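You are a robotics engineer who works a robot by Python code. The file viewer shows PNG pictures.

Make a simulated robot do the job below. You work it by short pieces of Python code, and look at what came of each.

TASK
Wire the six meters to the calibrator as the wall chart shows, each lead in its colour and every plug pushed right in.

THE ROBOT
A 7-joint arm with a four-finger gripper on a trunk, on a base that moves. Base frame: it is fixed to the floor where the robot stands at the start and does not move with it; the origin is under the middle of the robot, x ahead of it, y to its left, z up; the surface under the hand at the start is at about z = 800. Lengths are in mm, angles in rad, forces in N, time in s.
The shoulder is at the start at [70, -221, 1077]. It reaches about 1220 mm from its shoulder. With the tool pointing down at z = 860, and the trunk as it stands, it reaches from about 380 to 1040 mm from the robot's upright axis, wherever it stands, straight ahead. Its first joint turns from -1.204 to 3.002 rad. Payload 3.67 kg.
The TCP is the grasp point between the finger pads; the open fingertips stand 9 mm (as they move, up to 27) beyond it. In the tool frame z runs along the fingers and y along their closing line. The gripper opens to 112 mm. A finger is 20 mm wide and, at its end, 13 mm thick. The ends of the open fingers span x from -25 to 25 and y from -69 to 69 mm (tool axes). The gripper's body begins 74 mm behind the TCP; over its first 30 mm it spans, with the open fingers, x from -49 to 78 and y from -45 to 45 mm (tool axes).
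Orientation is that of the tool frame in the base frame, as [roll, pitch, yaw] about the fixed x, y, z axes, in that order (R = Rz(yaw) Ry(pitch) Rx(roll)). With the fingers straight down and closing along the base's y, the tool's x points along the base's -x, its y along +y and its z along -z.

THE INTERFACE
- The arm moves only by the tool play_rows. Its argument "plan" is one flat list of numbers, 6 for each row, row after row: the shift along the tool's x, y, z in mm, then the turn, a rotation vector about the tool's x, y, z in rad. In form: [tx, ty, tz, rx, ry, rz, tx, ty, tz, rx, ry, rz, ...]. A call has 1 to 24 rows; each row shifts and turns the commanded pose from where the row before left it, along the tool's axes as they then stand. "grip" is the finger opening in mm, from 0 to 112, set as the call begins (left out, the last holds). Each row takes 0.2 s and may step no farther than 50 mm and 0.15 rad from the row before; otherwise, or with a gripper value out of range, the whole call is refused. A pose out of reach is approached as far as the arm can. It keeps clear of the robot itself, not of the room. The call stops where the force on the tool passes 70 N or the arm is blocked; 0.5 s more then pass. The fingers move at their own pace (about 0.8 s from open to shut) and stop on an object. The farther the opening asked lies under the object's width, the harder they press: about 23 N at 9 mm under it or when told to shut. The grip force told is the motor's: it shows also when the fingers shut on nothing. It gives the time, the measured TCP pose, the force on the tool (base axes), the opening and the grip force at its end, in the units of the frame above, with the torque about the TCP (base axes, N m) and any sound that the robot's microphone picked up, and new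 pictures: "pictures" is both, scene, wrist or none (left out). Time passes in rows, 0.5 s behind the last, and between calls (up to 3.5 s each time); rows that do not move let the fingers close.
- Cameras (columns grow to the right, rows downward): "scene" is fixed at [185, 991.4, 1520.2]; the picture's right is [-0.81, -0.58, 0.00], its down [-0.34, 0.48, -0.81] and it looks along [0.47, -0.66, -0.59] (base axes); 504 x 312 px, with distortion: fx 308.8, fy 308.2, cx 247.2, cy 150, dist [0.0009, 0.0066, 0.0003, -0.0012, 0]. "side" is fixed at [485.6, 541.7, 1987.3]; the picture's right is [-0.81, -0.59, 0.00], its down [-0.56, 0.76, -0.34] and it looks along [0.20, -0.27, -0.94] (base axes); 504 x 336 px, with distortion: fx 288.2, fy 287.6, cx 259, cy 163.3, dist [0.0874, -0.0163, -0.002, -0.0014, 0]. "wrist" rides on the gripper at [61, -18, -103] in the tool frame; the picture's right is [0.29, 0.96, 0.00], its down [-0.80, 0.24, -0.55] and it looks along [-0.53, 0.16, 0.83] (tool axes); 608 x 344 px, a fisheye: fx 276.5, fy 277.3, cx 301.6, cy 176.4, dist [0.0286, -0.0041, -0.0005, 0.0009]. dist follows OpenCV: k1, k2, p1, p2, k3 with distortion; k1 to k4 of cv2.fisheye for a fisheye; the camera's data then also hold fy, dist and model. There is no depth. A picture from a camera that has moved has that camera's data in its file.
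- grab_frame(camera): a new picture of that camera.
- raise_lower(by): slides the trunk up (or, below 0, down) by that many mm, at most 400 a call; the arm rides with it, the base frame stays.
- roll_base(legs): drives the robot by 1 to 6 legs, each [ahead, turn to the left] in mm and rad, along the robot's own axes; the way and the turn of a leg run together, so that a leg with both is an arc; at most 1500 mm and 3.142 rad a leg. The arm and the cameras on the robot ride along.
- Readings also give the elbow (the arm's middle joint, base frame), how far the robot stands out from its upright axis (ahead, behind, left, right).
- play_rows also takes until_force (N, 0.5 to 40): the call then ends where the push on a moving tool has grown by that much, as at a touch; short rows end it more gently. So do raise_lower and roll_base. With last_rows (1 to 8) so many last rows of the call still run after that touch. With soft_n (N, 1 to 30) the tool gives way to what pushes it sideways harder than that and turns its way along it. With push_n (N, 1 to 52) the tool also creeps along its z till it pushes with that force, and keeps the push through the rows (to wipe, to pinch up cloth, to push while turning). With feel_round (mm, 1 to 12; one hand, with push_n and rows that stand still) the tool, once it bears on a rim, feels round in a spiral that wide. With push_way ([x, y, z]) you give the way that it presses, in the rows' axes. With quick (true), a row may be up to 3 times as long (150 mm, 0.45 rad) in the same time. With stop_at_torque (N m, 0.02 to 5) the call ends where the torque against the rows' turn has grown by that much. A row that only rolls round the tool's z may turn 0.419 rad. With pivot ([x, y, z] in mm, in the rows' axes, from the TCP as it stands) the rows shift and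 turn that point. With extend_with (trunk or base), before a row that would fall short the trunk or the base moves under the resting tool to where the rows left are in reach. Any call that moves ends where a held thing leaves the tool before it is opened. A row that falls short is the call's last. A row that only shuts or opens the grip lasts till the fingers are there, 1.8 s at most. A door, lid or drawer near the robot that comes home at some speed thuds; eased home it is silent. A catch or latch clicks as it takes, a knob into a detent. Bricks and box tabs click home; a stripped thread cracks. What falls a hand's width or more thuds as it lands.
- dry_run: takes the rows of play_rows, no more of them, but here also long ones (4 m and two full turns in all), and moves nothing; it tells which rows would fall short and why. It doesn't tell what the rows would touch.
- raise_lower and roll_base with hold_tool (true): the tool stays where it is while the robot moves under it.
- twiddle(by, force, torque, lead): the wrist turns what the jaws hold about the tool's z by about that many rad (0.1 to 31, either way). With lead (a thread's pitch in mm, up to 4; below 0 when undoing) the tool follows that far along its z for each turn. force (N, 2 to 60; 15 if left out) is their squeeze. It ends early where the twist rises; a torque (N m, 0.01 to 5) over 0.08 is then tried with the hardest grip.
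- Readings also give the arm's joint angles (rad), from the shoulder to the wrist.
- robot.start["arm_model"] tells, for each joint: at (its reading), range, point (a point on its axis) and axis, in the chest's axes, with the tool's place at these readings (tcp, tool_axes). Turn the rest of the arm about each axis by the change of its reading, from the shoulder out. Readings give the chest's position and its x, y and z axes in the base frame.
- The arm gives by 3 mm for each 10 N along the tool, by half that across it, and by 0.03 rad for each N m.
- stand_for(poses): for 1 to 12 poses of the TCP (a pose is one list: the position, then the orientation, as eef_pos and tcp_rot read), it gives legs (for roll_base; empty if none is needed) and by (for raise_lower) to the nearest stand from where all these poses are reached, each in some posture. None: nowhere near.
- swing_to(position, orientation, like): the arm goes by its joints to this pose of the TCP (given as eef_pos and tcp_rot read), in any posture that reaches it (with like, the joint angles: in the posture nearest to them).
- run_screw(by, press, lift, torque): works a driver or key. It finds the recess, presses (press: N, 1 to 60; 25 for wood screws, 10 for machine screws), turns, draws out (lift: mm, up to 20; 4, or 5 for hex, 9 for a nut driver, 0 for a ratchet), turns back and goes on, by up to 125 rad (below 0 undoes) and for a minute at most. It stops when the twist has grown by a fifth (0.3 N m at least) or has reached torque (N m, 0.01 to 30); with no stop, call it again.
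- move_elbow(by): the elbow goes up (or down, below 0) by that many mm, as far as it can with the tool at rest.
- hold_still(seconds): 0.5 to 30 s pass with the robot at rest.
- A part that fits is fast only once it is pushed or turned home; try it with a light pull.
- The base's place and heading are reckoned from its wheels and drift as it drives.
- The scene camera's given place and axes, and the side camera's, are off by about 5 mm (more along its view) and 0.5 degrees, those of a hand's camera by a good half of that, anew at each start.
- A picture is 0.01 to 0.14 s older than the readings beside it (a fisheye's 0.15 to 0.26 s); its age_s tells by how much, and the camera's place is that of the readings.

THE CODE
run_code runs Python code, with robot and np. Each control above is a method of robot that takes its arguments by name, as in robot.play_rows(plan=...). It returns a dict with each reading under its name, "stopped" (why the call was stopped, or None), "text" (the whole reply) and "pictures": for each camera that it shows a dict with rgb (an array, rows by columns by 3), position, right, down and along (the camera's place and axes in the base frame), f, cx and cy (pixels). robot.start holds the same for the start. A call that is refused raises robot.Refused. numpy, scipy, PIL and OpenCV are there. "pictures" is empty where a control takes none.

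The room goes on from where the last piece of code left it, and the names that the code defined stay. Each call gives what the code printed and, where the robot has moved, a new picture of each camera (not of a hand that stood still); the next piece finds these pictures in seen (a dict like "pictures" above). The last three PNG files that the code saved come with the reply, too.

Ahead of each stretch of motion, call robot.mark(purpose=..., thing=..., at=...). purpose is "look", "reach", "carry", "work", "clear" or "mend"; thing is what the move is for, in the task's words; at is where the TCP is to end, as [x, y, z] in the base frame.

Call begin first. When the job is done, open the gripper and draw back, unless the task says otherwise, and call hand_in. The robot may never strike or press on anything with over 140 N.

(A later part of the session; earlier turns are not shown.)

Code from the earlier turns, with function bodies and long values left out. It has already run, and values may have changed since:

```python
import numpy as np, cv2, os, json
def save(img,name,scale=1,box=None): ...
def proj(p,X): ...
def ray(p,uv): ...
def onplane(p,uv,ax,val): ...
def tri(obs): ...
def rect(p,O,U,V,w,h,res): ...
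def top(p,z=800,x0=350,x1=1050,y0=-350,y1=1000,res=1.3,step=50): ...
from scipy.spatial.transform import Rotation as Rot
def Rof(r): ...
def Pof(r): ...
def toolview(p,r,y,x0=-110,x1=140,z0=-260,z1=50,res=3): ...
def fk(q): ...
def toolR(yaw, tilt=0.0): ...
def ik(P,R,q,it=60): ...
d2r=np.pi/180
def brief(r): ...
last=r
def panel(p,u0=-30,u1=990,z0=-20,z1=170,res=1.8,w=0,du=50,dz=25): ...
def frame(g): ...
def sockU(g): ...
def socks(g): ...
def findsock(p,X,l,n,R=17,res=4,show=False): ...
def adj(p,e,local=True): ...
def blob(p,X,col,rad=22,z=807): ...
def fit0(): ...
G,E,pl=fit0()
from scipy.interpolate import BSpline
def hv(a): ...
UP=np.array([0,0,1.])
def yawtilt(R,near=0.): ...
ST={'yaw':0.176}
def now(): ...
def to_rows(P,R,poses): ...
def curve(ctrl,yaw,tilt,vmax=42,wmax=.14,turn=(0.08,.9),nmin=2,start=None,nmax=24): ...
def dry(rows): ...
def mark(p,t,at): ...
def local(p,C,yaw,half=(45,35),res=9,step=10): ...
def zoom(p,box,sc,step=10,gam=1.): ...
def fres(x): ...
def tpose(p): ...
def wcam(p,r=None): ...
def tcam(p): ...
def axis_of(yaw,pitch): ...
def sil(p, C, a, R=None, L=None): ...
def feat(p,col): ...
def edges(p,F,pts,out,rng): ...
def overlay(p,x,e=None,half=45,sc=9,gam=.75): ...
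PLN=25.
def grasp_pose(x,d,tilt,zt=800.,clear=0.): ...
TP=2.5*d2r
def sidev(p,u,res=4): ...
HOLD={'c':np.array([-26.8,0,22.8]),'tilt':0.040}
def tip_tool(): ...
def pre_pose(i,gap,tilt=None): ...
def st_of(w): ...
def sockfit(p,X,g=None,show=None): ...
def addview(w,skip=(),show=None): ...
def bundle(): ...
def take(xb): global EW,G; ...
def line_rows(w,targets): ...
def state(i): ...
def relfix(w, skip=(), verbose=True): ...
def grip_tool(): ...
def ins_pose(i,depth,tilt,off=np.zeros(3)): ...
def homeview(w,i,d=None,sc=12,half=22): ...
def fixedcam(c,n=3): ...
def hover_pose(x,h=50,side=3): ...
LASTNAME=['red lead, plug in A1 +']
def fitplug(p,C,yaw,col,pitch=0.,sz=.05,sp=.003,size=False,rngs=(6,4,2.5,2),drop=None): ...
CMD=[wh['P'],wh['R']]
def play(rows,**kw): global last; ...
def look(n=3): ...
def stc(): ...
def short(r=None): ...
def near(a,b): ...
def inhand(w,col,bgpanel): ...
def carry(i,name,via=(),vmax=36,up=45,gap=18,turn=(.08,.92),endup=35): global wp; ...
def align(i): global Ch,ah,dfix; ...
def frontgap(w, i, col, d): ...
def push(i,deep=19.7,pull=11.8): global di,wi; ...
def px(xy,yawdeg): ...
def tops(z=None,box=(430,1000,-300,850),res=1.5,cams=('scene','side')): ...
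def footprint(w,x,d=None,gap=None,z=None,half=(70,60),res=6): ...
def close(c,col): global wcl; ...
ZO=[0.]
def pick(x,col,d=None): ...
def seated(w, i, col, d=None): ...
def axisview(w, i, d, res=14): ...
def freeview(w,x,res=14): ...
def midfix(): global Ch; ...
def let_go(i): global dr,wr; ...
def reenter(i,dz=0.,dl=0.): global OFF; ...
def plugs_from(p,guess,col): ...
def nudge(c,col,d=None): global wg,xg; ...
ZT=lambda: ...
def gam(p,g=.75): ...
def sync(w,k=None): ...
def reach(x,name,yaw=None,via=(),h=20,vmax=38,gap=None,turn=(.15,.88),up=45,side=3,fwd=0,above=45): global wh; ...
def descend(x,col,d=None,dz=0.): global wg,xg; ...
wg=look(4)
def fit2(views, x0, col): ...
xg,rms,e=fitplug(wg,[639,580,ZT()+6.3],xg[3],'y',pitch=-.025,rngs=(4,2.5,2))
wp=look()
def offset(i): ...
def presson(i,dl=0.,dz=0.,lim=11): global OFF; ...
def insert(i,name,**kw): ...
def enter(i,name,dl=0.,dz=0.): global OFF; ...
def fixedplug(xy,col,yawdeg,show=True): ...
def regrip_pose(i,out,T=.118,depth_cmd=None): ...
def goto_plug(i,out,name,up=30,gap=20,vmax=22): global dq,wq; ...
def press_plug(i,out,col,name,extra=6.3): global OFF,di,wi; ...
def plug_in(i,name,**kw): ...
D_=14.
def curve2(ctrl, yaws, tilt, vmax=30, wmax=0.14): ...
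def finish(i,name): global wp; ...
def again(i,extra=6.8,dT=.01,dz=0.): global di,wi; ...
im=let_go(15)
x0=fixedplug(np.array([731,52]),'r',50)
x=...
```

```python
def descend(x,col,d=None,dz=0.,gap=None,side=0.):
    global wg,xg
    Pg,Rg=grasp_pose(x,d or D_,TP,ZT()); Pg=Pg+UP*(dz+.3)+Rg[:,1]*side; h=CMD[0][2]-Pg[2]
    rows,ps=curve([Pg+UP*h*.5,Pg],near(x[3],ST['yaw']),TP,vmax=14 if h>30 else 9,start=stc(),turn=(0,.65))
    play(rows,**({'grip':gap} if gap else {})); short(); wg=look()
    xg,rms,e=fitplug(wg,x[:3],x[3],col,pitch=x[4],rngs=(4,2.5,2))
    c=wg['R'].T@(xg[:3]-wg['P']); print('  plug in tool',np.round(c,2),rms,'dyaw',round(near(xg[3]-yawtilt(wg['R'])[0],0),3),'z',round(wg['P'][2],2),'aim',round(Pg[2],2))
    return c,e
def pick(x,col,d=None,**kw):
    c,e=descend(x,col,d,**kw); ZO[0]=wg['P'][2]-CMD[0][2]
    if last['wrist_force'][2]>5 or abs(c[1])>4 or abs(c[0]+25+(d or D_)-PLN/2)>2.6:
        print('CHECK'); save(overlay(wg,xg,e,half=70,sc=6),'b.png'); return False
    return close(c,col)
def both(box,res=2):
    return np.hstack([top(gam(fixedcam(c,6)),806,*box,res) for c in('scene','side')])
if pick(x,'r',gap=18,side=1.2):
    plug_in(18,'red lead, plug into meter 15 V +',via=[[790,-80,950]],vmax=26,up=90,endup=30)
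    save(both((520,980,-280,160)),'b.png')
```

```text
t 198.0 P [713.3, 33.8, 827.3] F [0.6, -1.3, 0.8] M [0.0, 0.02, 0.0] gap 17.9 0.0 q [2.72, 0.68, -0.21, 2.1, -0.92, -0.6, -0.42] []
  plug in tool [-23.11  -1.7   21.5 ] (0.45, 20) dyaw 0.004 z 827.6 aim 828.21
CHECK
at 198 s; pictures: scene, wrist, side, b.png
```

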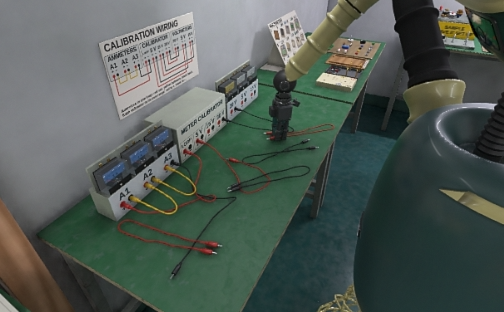

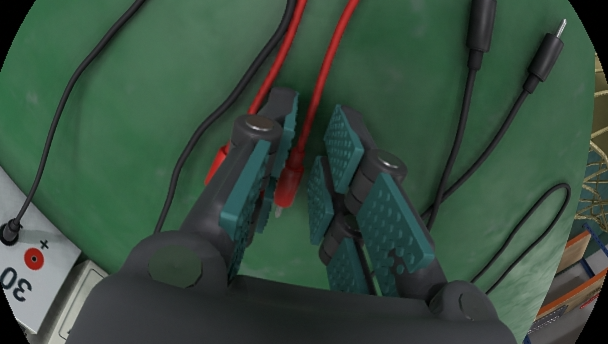

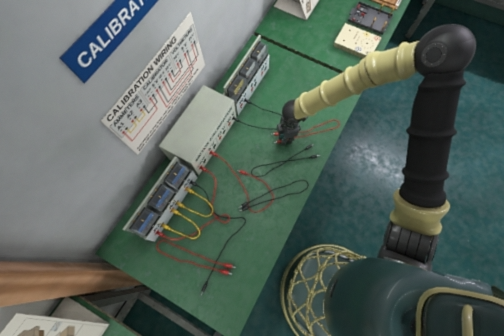

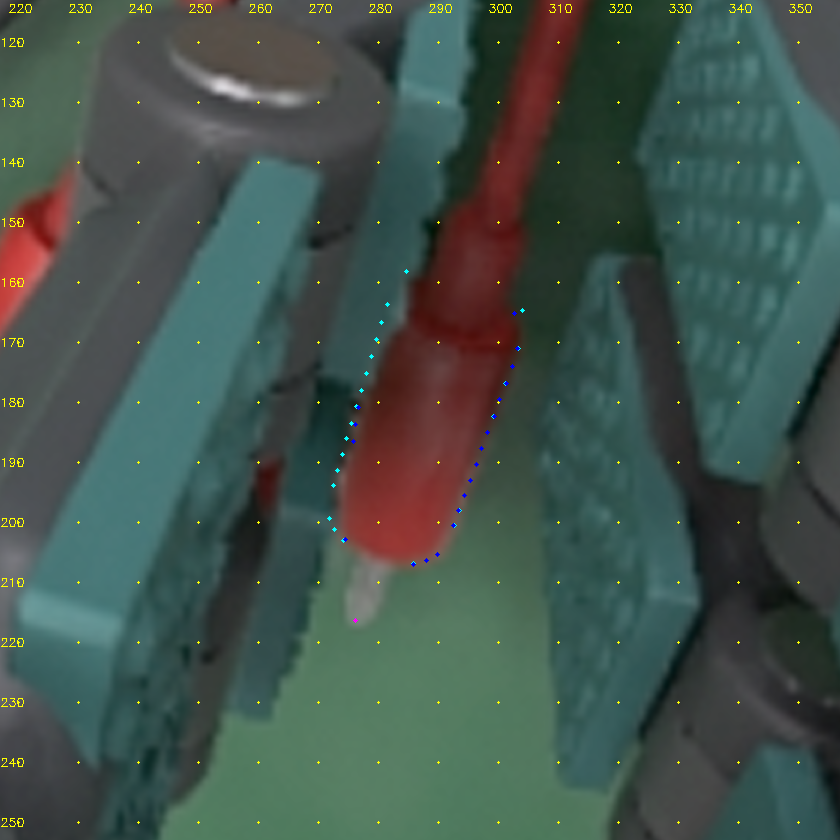

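```python
import inspect
c=nudge(np.array([-23.11,-1.2,21.5]),'r')
print(c)
```

```text
t 198.6 P [713.4, 31.3, 828.8] F [0.7, 0.4, 1.7] M [-0.04, -0.02, 0.0] gap 17.9 0.1 q [2.72, 0.69, -0.22, 2.11, -0.92, -0.6, -0.43] []
  plug in tool [-27.8   -0.39  22.42] (0.21, 25) z 828.29
[-27.79695174  -0.39280723  22.41715299]
at 199 s; pictures: scene, wrist, side
```

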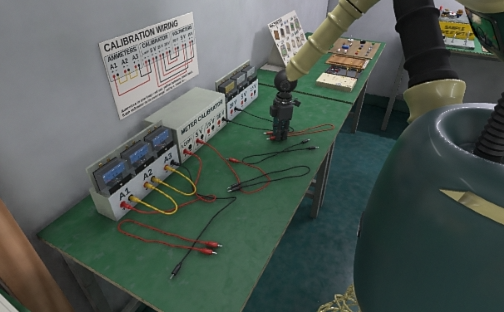

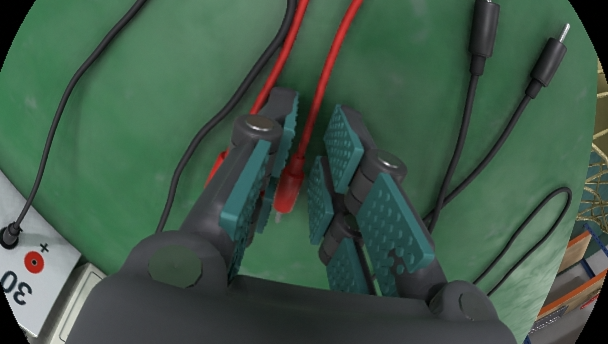

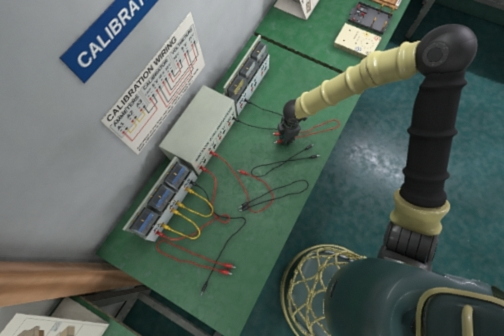

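```python
r=close(c,'r')
print(r)
```

```text
t 199.4 P [713.0, 31.3, 828.5] F [1.0, 0.5, 1.1] M [0.01, -0.02, -0.03] gap 12.5 22.9 q [2.72, 0.69, -0.22, 2.11, -0.92, -0.59, -0.43] []
  held [-28.03   0.    22.47] 0.039 zoff -0.38 fz 1.26 by picture [-29.75  -0.19  22.53] [-0.999 -0.005  0.039]
True
at 199 s; pictures: scene, wrist, side
```

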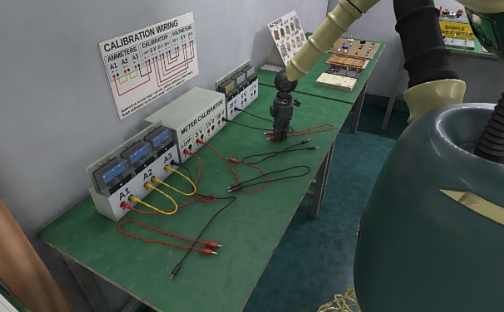

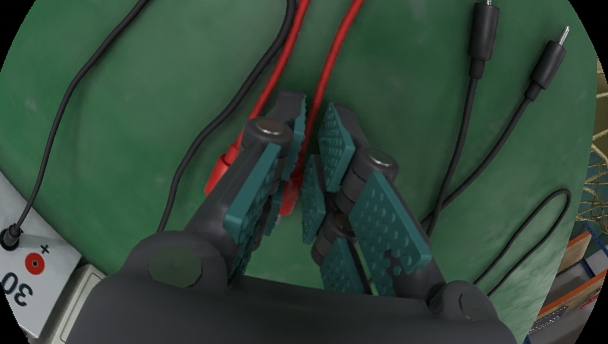

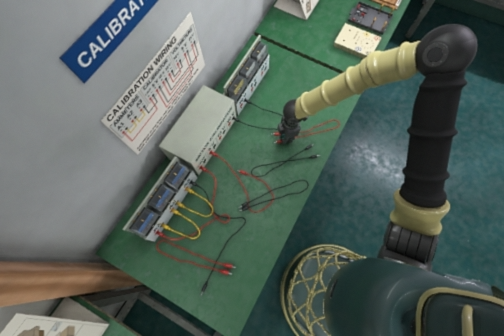

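```python
ok=plug_in(18,'red lead, plug into meter 15 V +',via=[[790,-80,950]],vmax=26,up=90,endup=30)
print(ok)
both((520,980,-280,160))
```

```text
t 203.5 P [916.7, -178.0, 861.3] F [-0.6, 0.3, 0.2] M [0.01, -0.02, -0.04] gap 12.5 22.9 q [2.44, 0.77, -0.14, 1.35, -0.56, -0.92, -0.25] []
  seen ['V30+', 'V30-', 'V15+'] shift n/l/z [ 0.22 -0.14 -0.49] res px 0.08
  in hand [-29.52  -0.24  22.52] [-0.999 -0.009  0.039] was [-28.03   0.    22.47]
  track err [ 0.15  0.34 -1.54] [-0.0009  0.0065 -0.0027]
t 205.2 P [935.9, -176.0, 862.5] F [-2.4, -0.9, -0.8] M [-0.05, 0.04, -0.08] gap 12.5 22.4 q [2.4, 0.77, -0.09, 1.31, -0.56, -0.94, -0.26] []
  seen ['V30+', 'V30-'] shift n/l/z [-0.85 -0.61  0.09] res px 0.09
  tip in/right/up [ 1.99 -0.72 -0.  ] F [-2.5  0.6 -0.8]
t 207.4 P [945.4, -174.6, 862.3] F [4.3, -1.4, 0.1] M [-0.09, -0.03, -0.16] gap 12.5 23.1 q [2.4, 0.78, -0.09, 1.31, -0.56, -0.89, -0.25] ['heard: snap']
  seen ['C30-', 'V30+', 'V30-'] shift n/l/z [-0.04  0.06 -0.11] res px 0.11
  T 0.087 tip in/right/up [13.45 -0.24  1.67] F [4.1 1.9 0.1] Ml 0.019 shoulder gap (np.float64(0.05), np.float64(9.3), np.float64(5.2), 17)
True
at 207 s; pictures: scene, wrist, side, a.png
```

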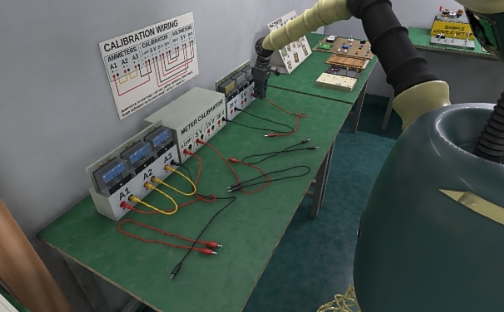

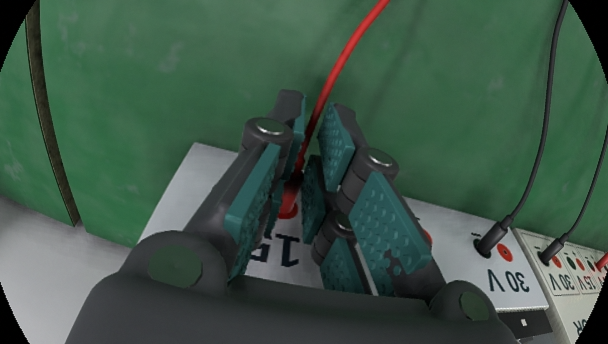

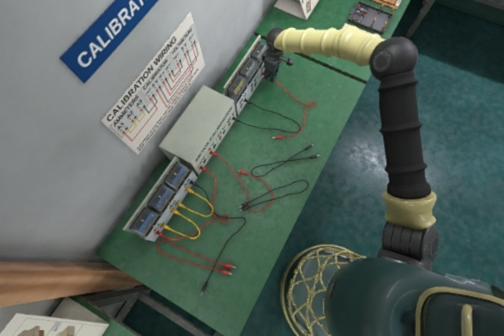

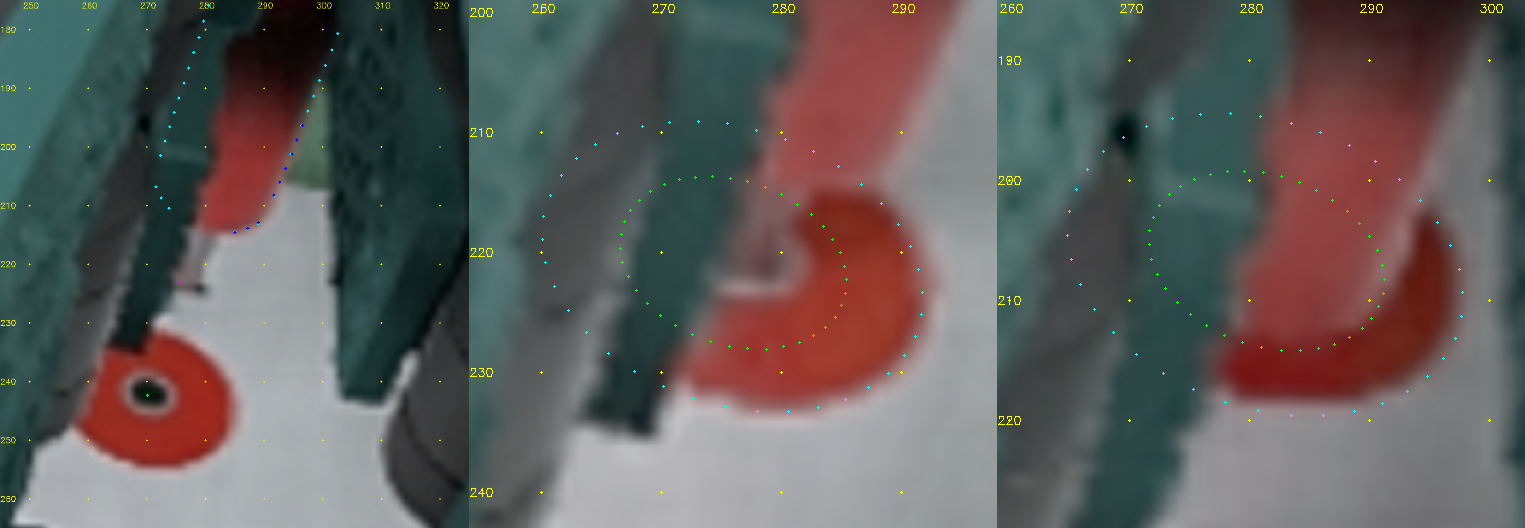

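```python
im=let_go(18)
save(im,'b.png')
r=both((520,980,-280,160))
print(type(r))
w=look() if False else None
```

```text
t 209.2 P [945.2, -174.5, 862.3] F [0.5, 0.6, -0.3] M [-0.03, -0.02, -0.01] gap 22.0 0.0 q [2.4, 0.78, -0.09, 1.31, -0.56, -0.89, -0.25] []
  seen ['C30-', 'V30+', 'V30-'] shift n/l/z [ 0.08 -0.06  0.04] res px 0.04
  released gap (np.float64(0.15), np.float64(9.8), np.float64(5.6), 18)
V15+ view from normal 45.5 e1 l/z [0.16 0.99] e2 l/z [ 0.99 -0.16] dist 164
<class 'numpy.ndarray'>
at 209 s; pictures: scene, wrist, side, b.png
```

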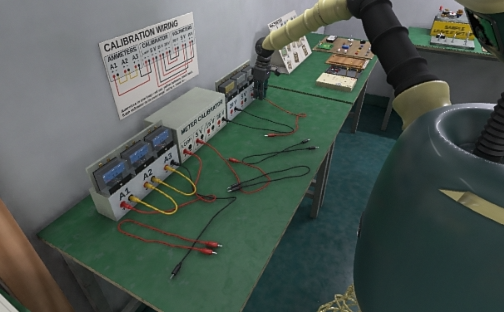

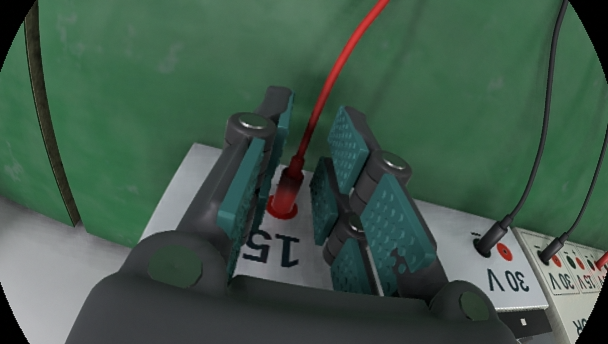

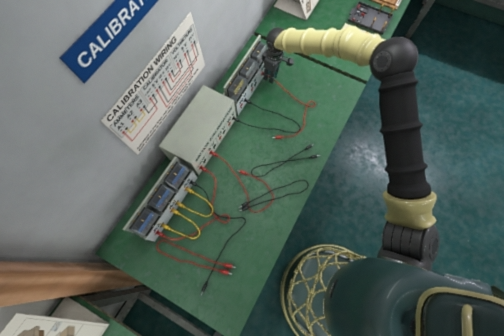

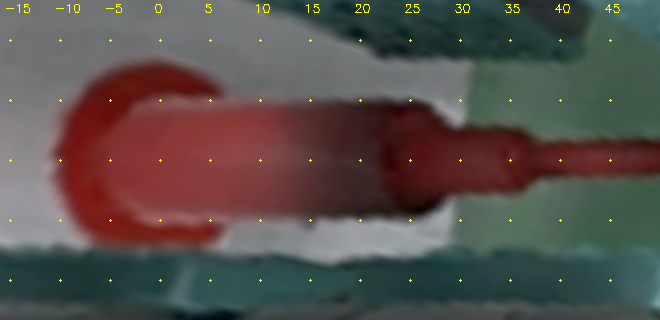

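```python
save(both((520,980,-280,160)),'a.png')
w=look()
print(type(w))
try:
    print(frontgap(w,15,'k',14))
except Exception as ex: print(ex)
save(axisview(w,15,14),'b.png')
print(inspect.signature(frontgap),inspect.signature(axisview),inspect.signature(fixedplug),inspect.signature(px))
```

```text
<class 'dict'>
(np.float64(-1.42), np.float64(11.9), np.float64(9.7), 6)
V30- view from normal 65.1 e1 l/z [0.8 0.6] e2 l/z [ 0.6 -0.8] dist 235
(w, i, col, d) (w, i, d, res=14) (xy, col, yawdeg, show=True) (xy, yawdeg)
at 209 s; pictures: a.png, b.png
```

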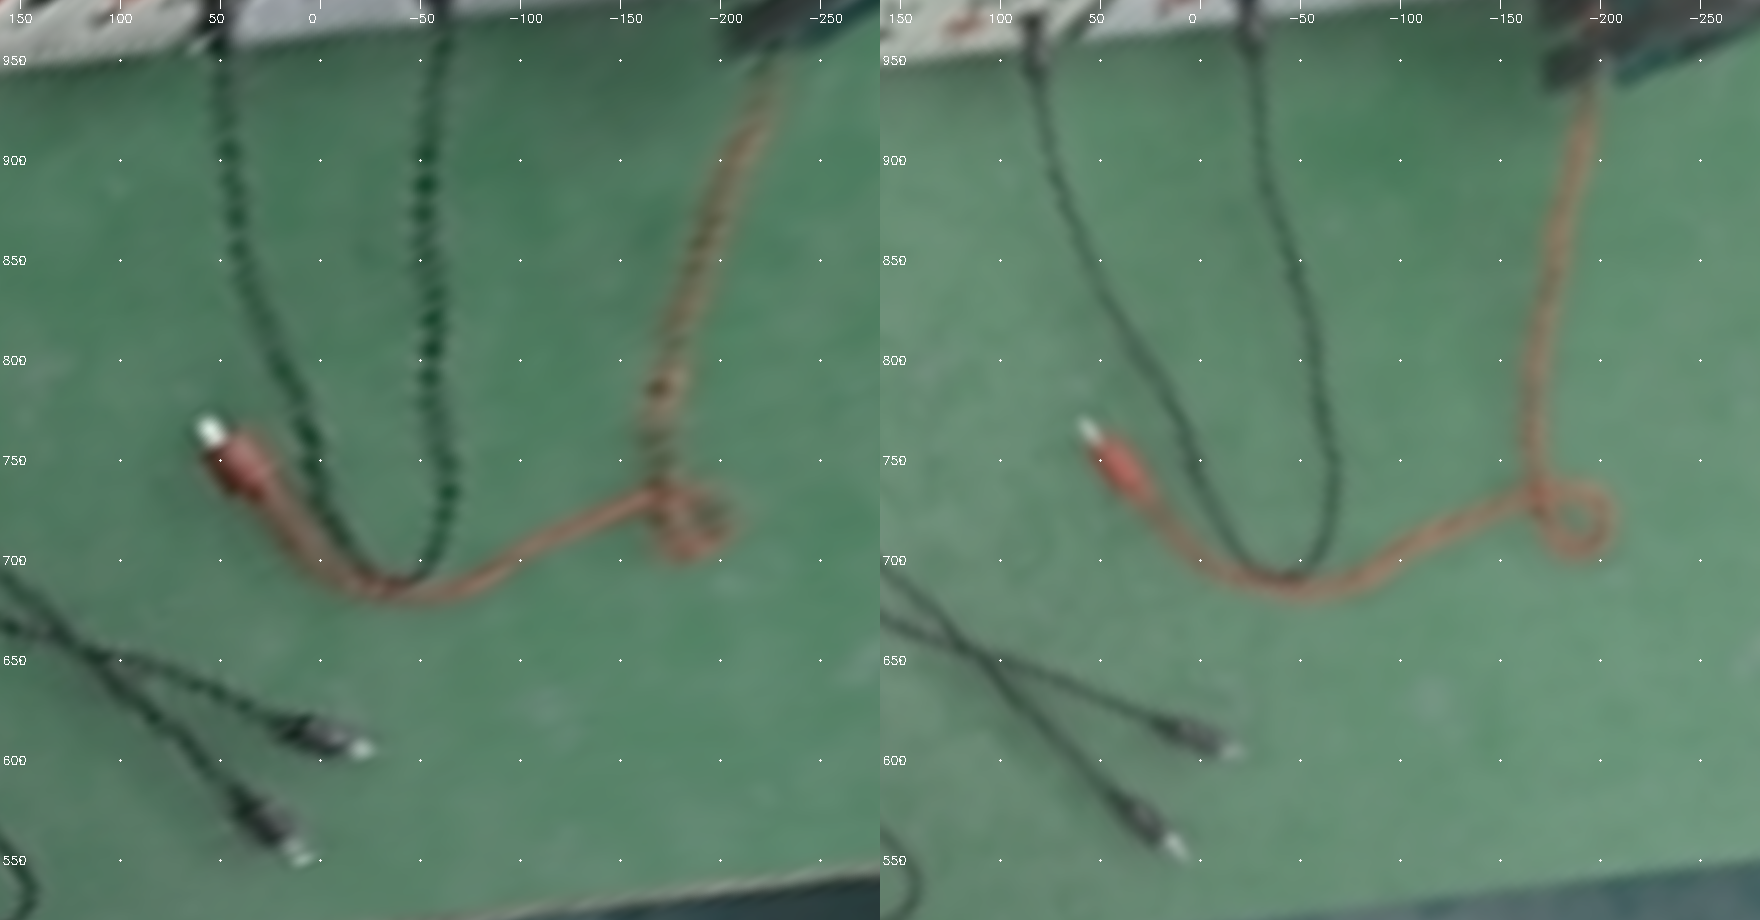

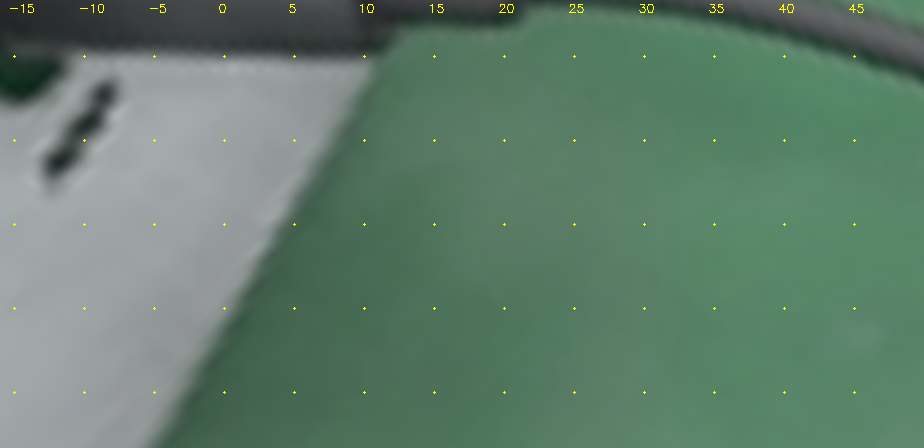

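```python
d=relfix(w,skip=(15,))
print(d)
try:
    save(np.vstack([axisview(w,15,d),axisview(w,13,d)]),'b.png')
    print(frontgap(w,15,'k',d))
except Exception as ex: print(ex)
x0=fixedplug(np.array([748,40.]),'r',45)
print(x0, ST)
```

```text
seen ['C30-', 'V30+'] shift n/l/z [0.06 0.01 0.01] res px 0.05
(array([0.06378084, 0.00153909, 0.01489193]), {13: (array([542.69987068, 257.46522848]), np.float64(10.177194138487874), np.int64(29)), 14: (array([504.19001254, 251.38970203]), np.float64(9.977396184590424), np.int64(39))})
setting an array element with a sequence. The requested array has an inhomogeneous shape after 1 dimensions. The detected shape was (2,) + inhomogeneous part.
  blobs [745.77200701  38.41066322 807.        ] [745.87598298  39.7136804  807.        ]
[747.23820856  40.47638537 806.94         0.78539816   0.           6.          25.        ] {'yaw': np.float64(0.12326974971933602)}
at 209 s; pictures: none, as the robot has not moved
```

```python
dd=d[0]
save(np.vstack([axisview(w,15,dd),axisview(w,13,dd)]),'b.png')
print(frontgap(w,15,'k',dd))
reach(x0,'red lead, other plug',via=[[850,-90,925]],h=40,side=6,above=30,vmax=36,up=40)
x,rms,e=fitplug(wh,x0[:3],x0[3],'r',rngs=(10,6,3,2))
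print(x,rms,np.degrees(x[3]))
save(np.hstack([overlay(wh,x,e,half=60,sc=7),footprint(wh,x)]),'a.png')
```

```text
V30- view from normal 62.0 e1 l/z [0.85 0.53] e2 l/z [ 0.53 -0.85] dist 244
C30- view from normal 69.6 e1 l/z [0.93 0.37] e2 l/z [ 0.37 -0.93] dist 330
(np.float64(0.35), np.float64(10.0), np.float64(5.6), 11)
t 212.1 P [731.1, 16.2, 865.8] F [0.1, 0.6, -0.4] M [-0.03, 0.03, 0.03] gap 22.0 0.1 q [2.78, 0.68, -0.22, 2.06, -0.85, -0.66, -0.4] []
  track err [-1.13  0.89 -1.42] [-0.0001 -0.0065  0.0016]
[747.15507637  41.31458962 806.93777033   0.67997057  -0.00017479   5.96848113  24.99585954] (0.24, 32) 38.95944393686936
at 212 s; pictures: scene, wrist, side, b.png, a.png
```

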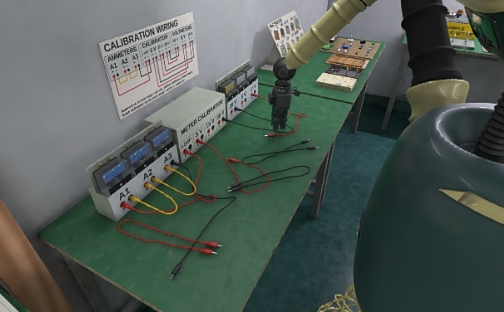

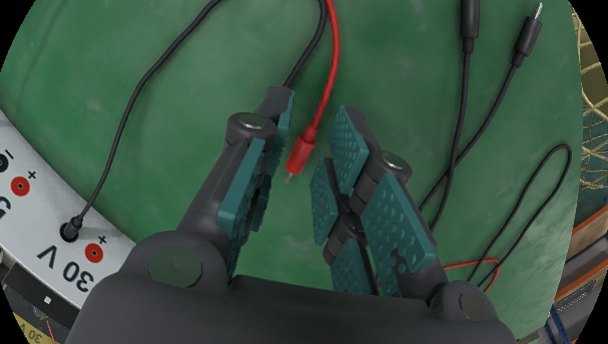

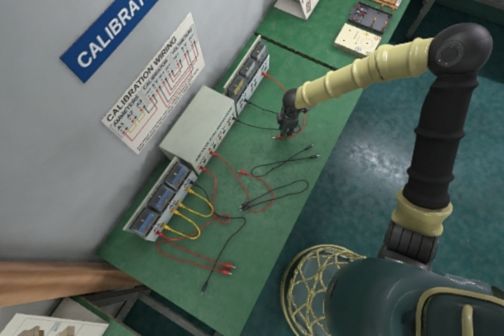

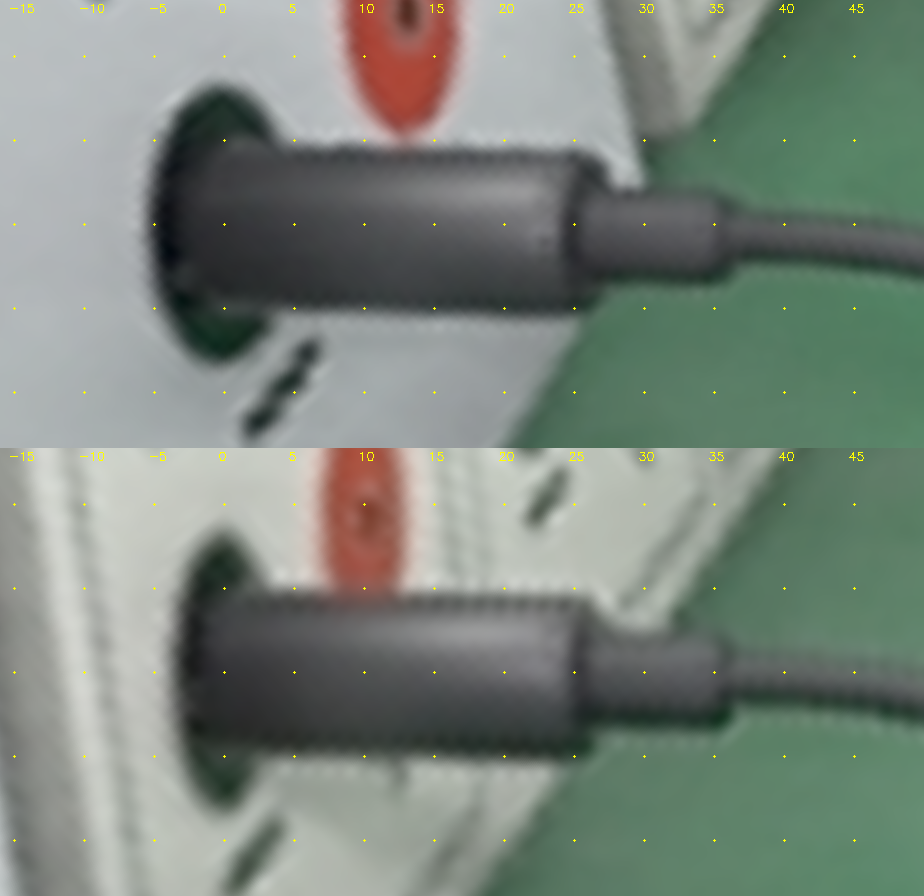

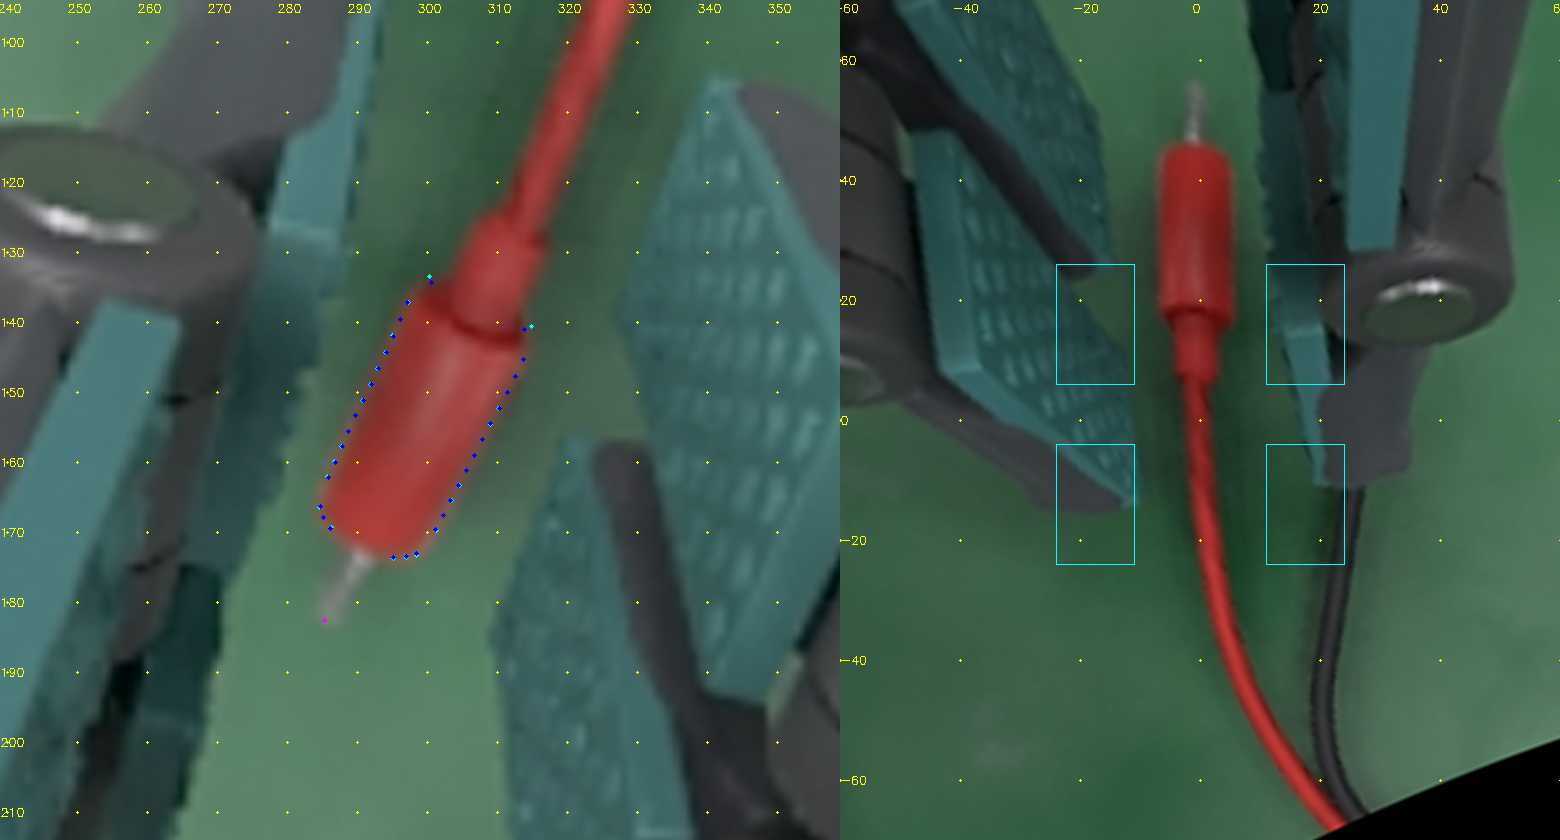

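```python
ok=pick(x,'r',gap=17.5)
print(ok)
```

```text
t 214.0 P [726.8, 22.2, 828.6] F [-0.7, 0.1, 1.5] M [-0.04, 0.03, 0.01] gap 17.2 0.1 q [2.7, 0.65, -0.23, 2.07, -0.84, -0.57, -0.29] []
  plug in tool [-26.9    1.83  22.45] (0.15, 27) dyaw 0.031 z 828.26 aim 828.21
t 214.6 P [727.0, 21.7, 828.4] F [-0.6, 0.2, -0.5] M [0.05, -0.01, -0.02] gap 12.4 23.0 q [2.7, 0.66, -0.23, 2.07, -0.84, -0.58, -0.3] []
  held [-27.54   0.    22.82] 0.042 zoff 0.18 fz 0.88 by picture [-28.01  -0.47  22.84] [-0.999 -0.005  0.042]
True
at 215 s; pictures: scene, wrist, side
```

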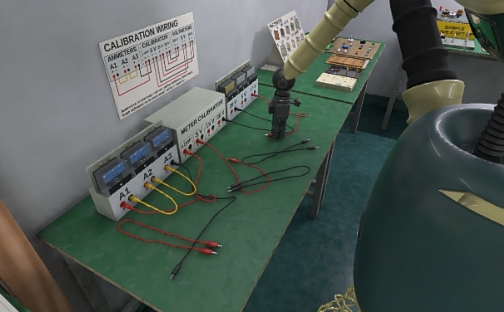

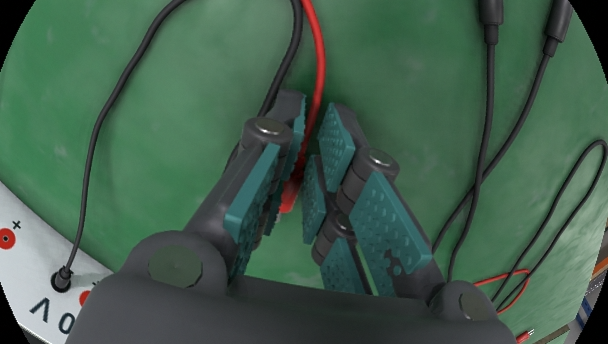

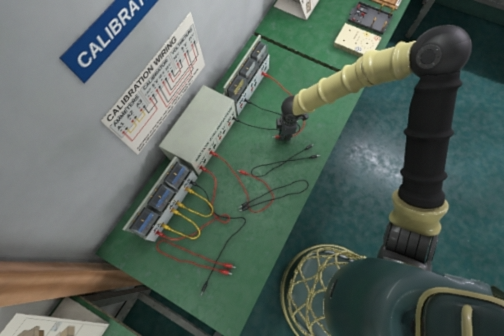

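```python
print(np.round(socks(G),0))
ok=plug_in(10,'red lead, plug into calibrator 15 V +',via=[[790,85,950]],vmax=26,up=90,endup=30)
print(ok)
save(both((520,1000,-260,340)),'b.png')
```

```text
[[ 888.  661.  841.]
 [ 892.  629.  841.]
 [ 900.  563.  841.]
 [ 903.  532.  841.]
 [ 912.  466.  841.]
 [ 915.  435.  841.]
 [ 924.  362.  841.]
 [ 928.  331.  841.]
 [ 934.  285.  841.]
 [ 938.  253.  841.]
 [ 943.  207.  841.]
 [ 947.  176.  841.]
 [ 953.  130.  841.]
 [ 957.   98.  841.]
 [ 965.   26.  841.]
 [ 969.   -6.  841.]
 [ 977.  -71.  841.]
 [ 981. -103.  841.]
 [ 989. -168.  841.]
 [ 993. -200.  841.]]
t 218.3 P [870.8, 197.4, 861.7] F [-0.7, 0.2, -1.0] M [0.0, 0.01, 0.0] gap 12.4 22.7 q [2.45, 0.33, 0.04, 1.79, -0.47, -0.66, 0.24] []
  seen ['A3-', 'L+', 'C15+', 'C30+', 'C30-', 'V30+', 'V30-'] shift n/l/z [ 0.1   0.03 -0.2 ] res px 0.25
  in hand [-27.88  -0.52  22.84] [-0.999 -0.004  0.042] was [-27.54   0.    22.82]
  track err [-0.37 -1.09 -0.42] [-0.004   0.0034  0.0036]
t 220.1 P [890.6, 201.6, 864.0] F [-4.1, -2.5, 0.5] M [-0.1, 0.02, -0.08] gap 12.4 22.5 q [2.42, 0.33, 0.05, 1.74, -0.46, -0.68, 0.22] []
  seen ['A3-', 'L+', 'L-', 'C30+', 'C30-', 'V30+', 'V30-'] shift n/l/z [-0.27  0.35 -0.22] res px 0.33
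  tip in/right/up [ 2.4  -0.74  0.99] F [-4.4  2.   0.5]
t 222.3 P [901.9, 202.7, 861.0] F [0.7, -1.0, -0.4] M [-0.05, 0.05, -0.03] gap 12.4 22.6 q [2.43, 0.32, 0.04, 1.75, -0.47, -0.59, 0.24] ['heard: snap']
  seen ['A3-', 'L+', 'L-', 'C30+', 'C30-', 'V30+'] shift n/l/z [-0.46 -0.16  0.92] res px 0.4
  T 0.121 tip in/right/up [14.12 -0.62  2.85] F [ 0.6  1.1 -0.4] Ml -0.056 shoulder gap (np.float64(0.35), np.float64(10.1), np.float64(5.7), 13)
True
at 222 s; pictures: scene, wrist, side, a.png
```

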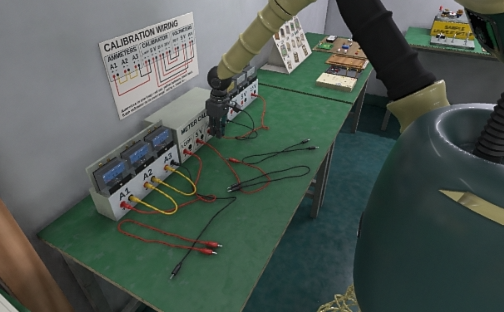

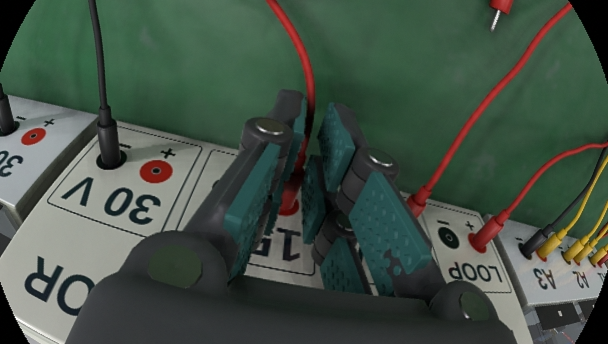

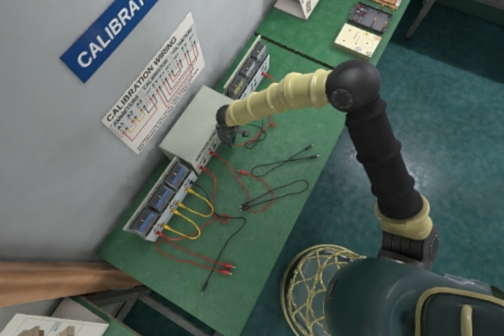

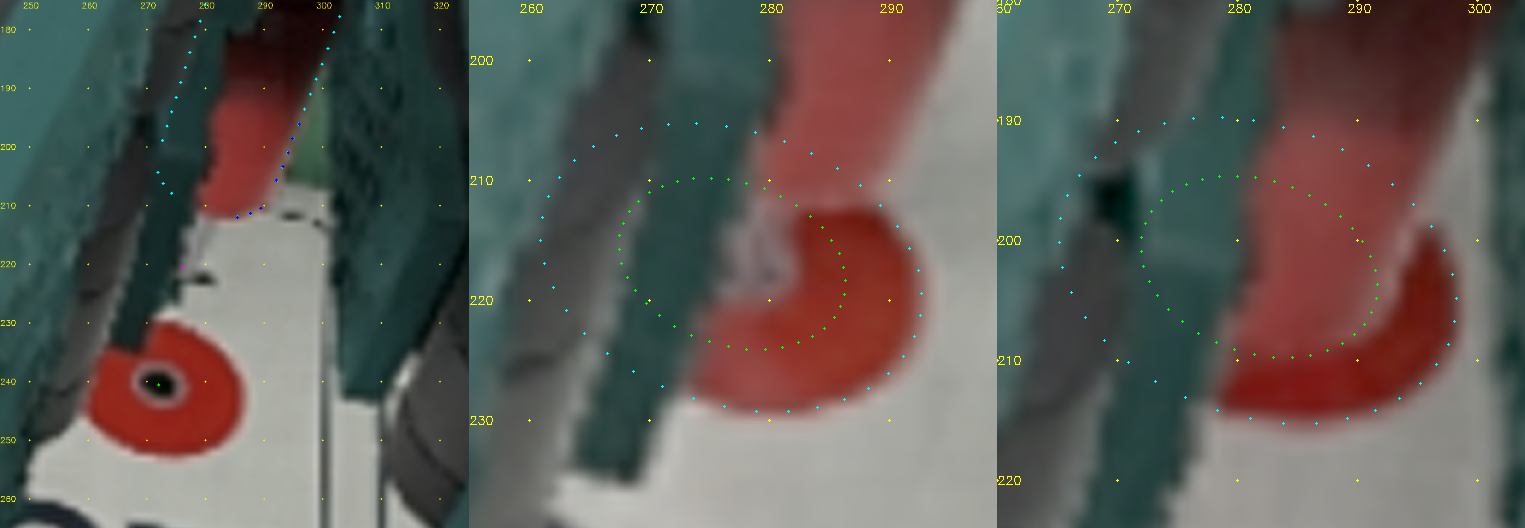

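```python
im=let_go(10)
save(im,'b.png')
im=both((520,1000,-260,340))
print(im.shape)
save(cv2.resize(im,None,fx=0.7,fy=0.7,interpolation=cv2.INTER_AREA),'a.png')
```

```text
t 222.9 P [898.9, 201.3, 862.0] F [-0.3, 0.4, -0.3] M [0.01, -0.05, -0.04] gap 22.4 0.1 q [2.43, 0.32, 0.04, 1.76, -0.47, -0.59, 0.24] []
  seen ['A3-', 'L+', 'L-', 'C30+', 'C30-', 'V30+', 'V30-'] shift n/l/z [ 0.29 -0.95  0.82] res px 0.27
  released gap (np.float64(0.46), np.float64(10.2), np.float64(5.7), 18)
C15+ view from normal 44.9 e1 l/z [0.15 0.99] e2 l/z [ 0.99 -0.15] dist 164
(960, 2400, 3)
at 223 s; pictures: scene, wrist, side, b.png, a.png
```

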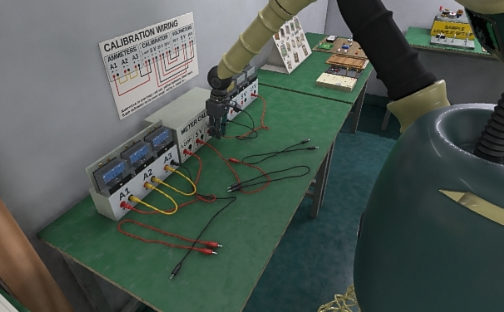

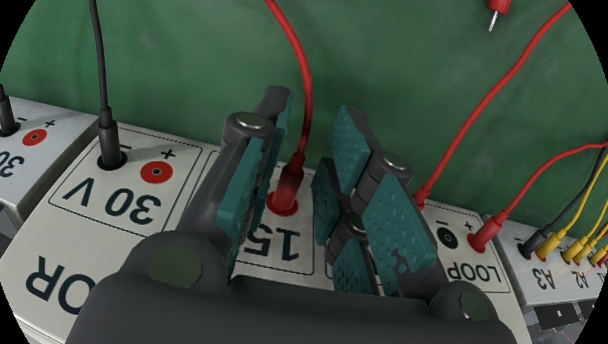

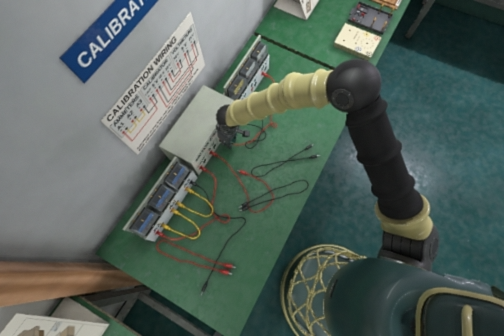

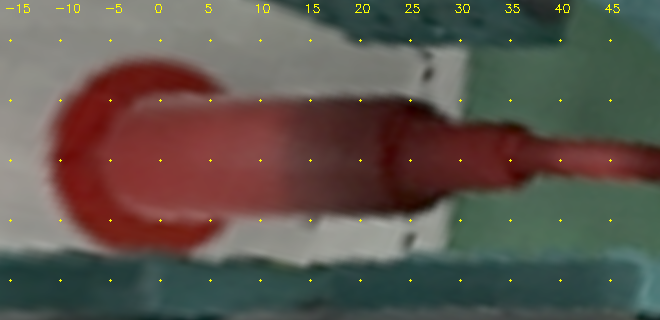

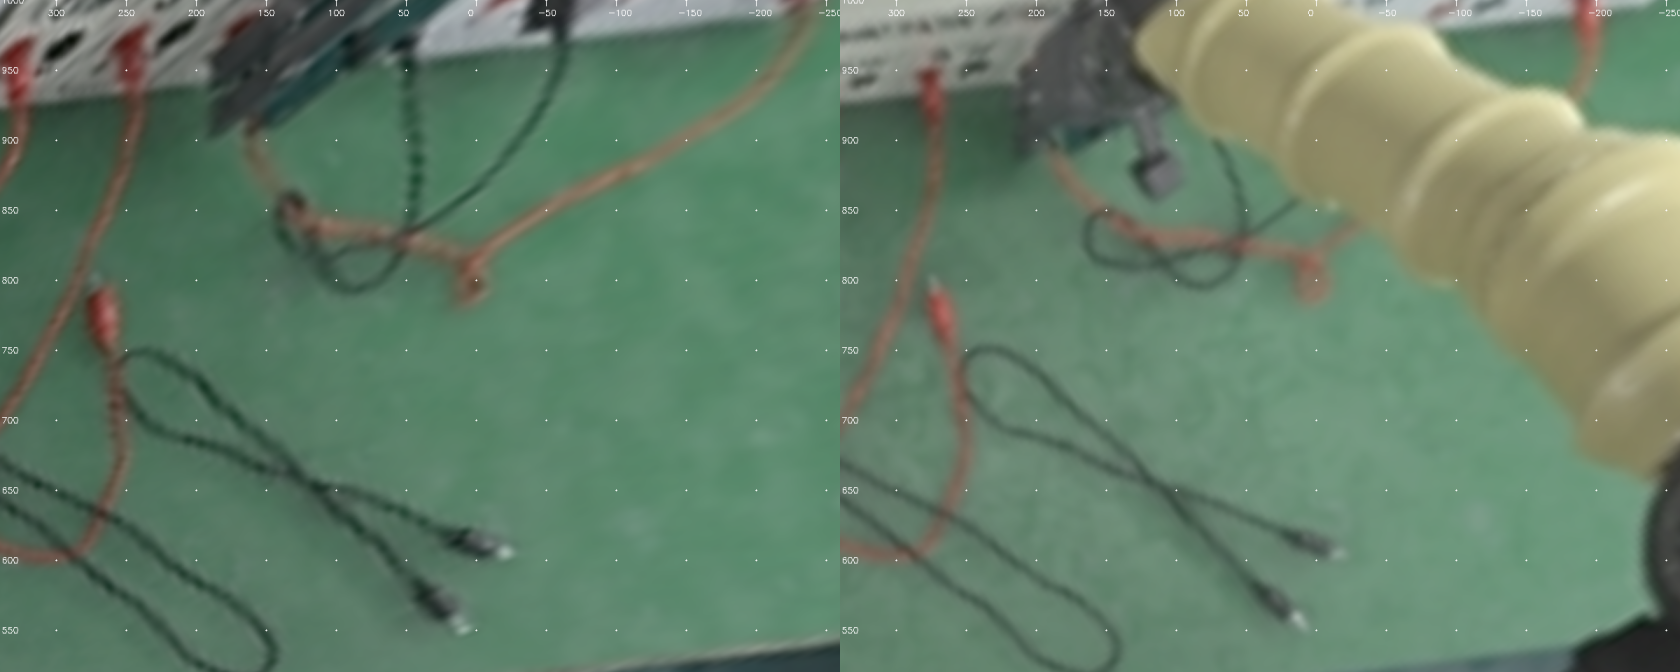

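```python
w=look()
dd=relfix(w,skip=(13,15))[0]
ims=[axisview(w,13,dd,res=10),axisview(w,15,dd,res=10)]
print(frontgap(w,13,'k',dd),frontgap(w,15,'k',dd))
save(np.vstack(ims),'b.png')
im=wh['rgb'][120:230,410:510].astype(np.float32)/255
im=np.clip(im*2.2,0,1)**0.8
save(cv2.resize((im*255).astype(np.uint8),None,fx=8,fy=8,interpolation=cv2.INTER_CUBIC),'a.png')
```

```text
seen ['A3-', 'L+', 'L-', 'C15+', 'C30+', 'V30+'] shift n/l/z [ 0.23 -0.91  0.83] res px 0.31
C30- view from normal 51.6 e1 l/z [-0.63  0.78] e2 l/z [0.78 0.63] dist 187
V30- view from normal 63.0 e1 l/z [-0.86  0.5 ] e2 l/z [0.5  0.86] dist 256
(np.float64(0.25), np.float64(10.1), np.float64(5.8), 12) (np.float64(-0.25), np.float64(9.5), np.float64(5.7), 8)
at 223 s; pictures: b.png, a.png
```

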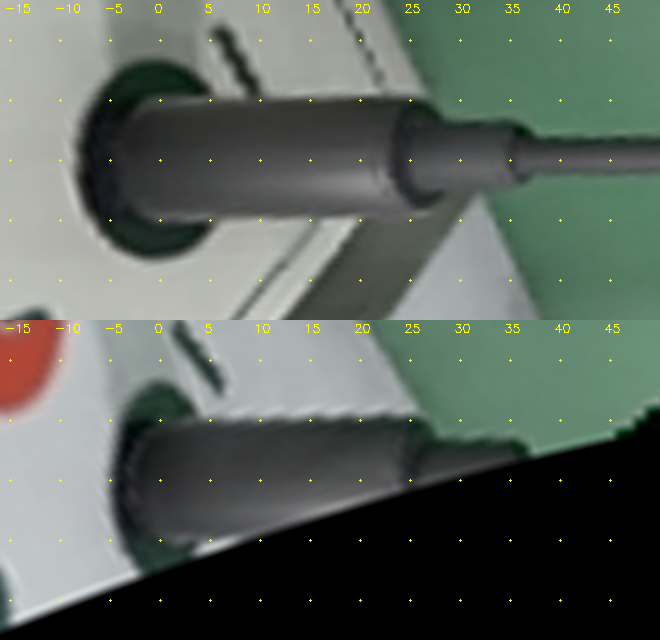

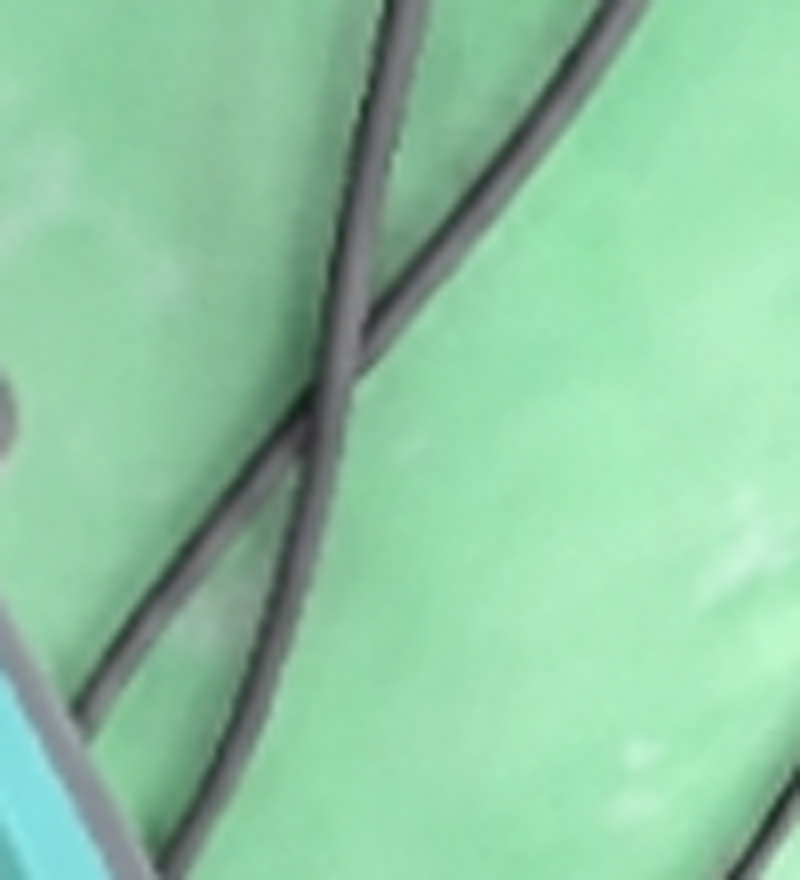

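```python
x0=fixedplug(np.array([612,2.]),'k',-102)
print(x0)
reach(x0,'black lead, first plug',via=[[770,110,935]],h=40,side=6,above=30,vmax=36,up=45)
x,rms,e=fitplug(wh,x0[:3],x0[3],'k',rngs=(10,6,3,2))
print(x,rms,np.degrees(x[3]))
save(np.hstack([overlay(wh,x,e,half=60,sc=7),footprint(wh,x)]),'a.png')
```

```text
blobs [611.20816      2.57300554 807.        ] [611.67341852   4.50204866 807.        ]
[611.02496588   1.5812319  806.94        -1.78023584   0.           6.          25.        ]
t 227.5 P [610.9, 30.2, 868.7] F [-0.6, -0.3, 0.0] M [-0.01, 0.01, 0.0] gap 22.4 0.0 q [2.7, 0.16, -0.54, 2.33, 0.18, -0.35, 1.24] []
  track err [0.02 1.48 0.82] [0.0032 0.0004 0.0044]
[610.80997578   3.73149734 806.93892542  -1.94089764  -0.00018153   5.99750008  24.99480659] (0.16, 32) -111.20524319740203
at 228 s; pictures: scene, wrist, side, a.png
```

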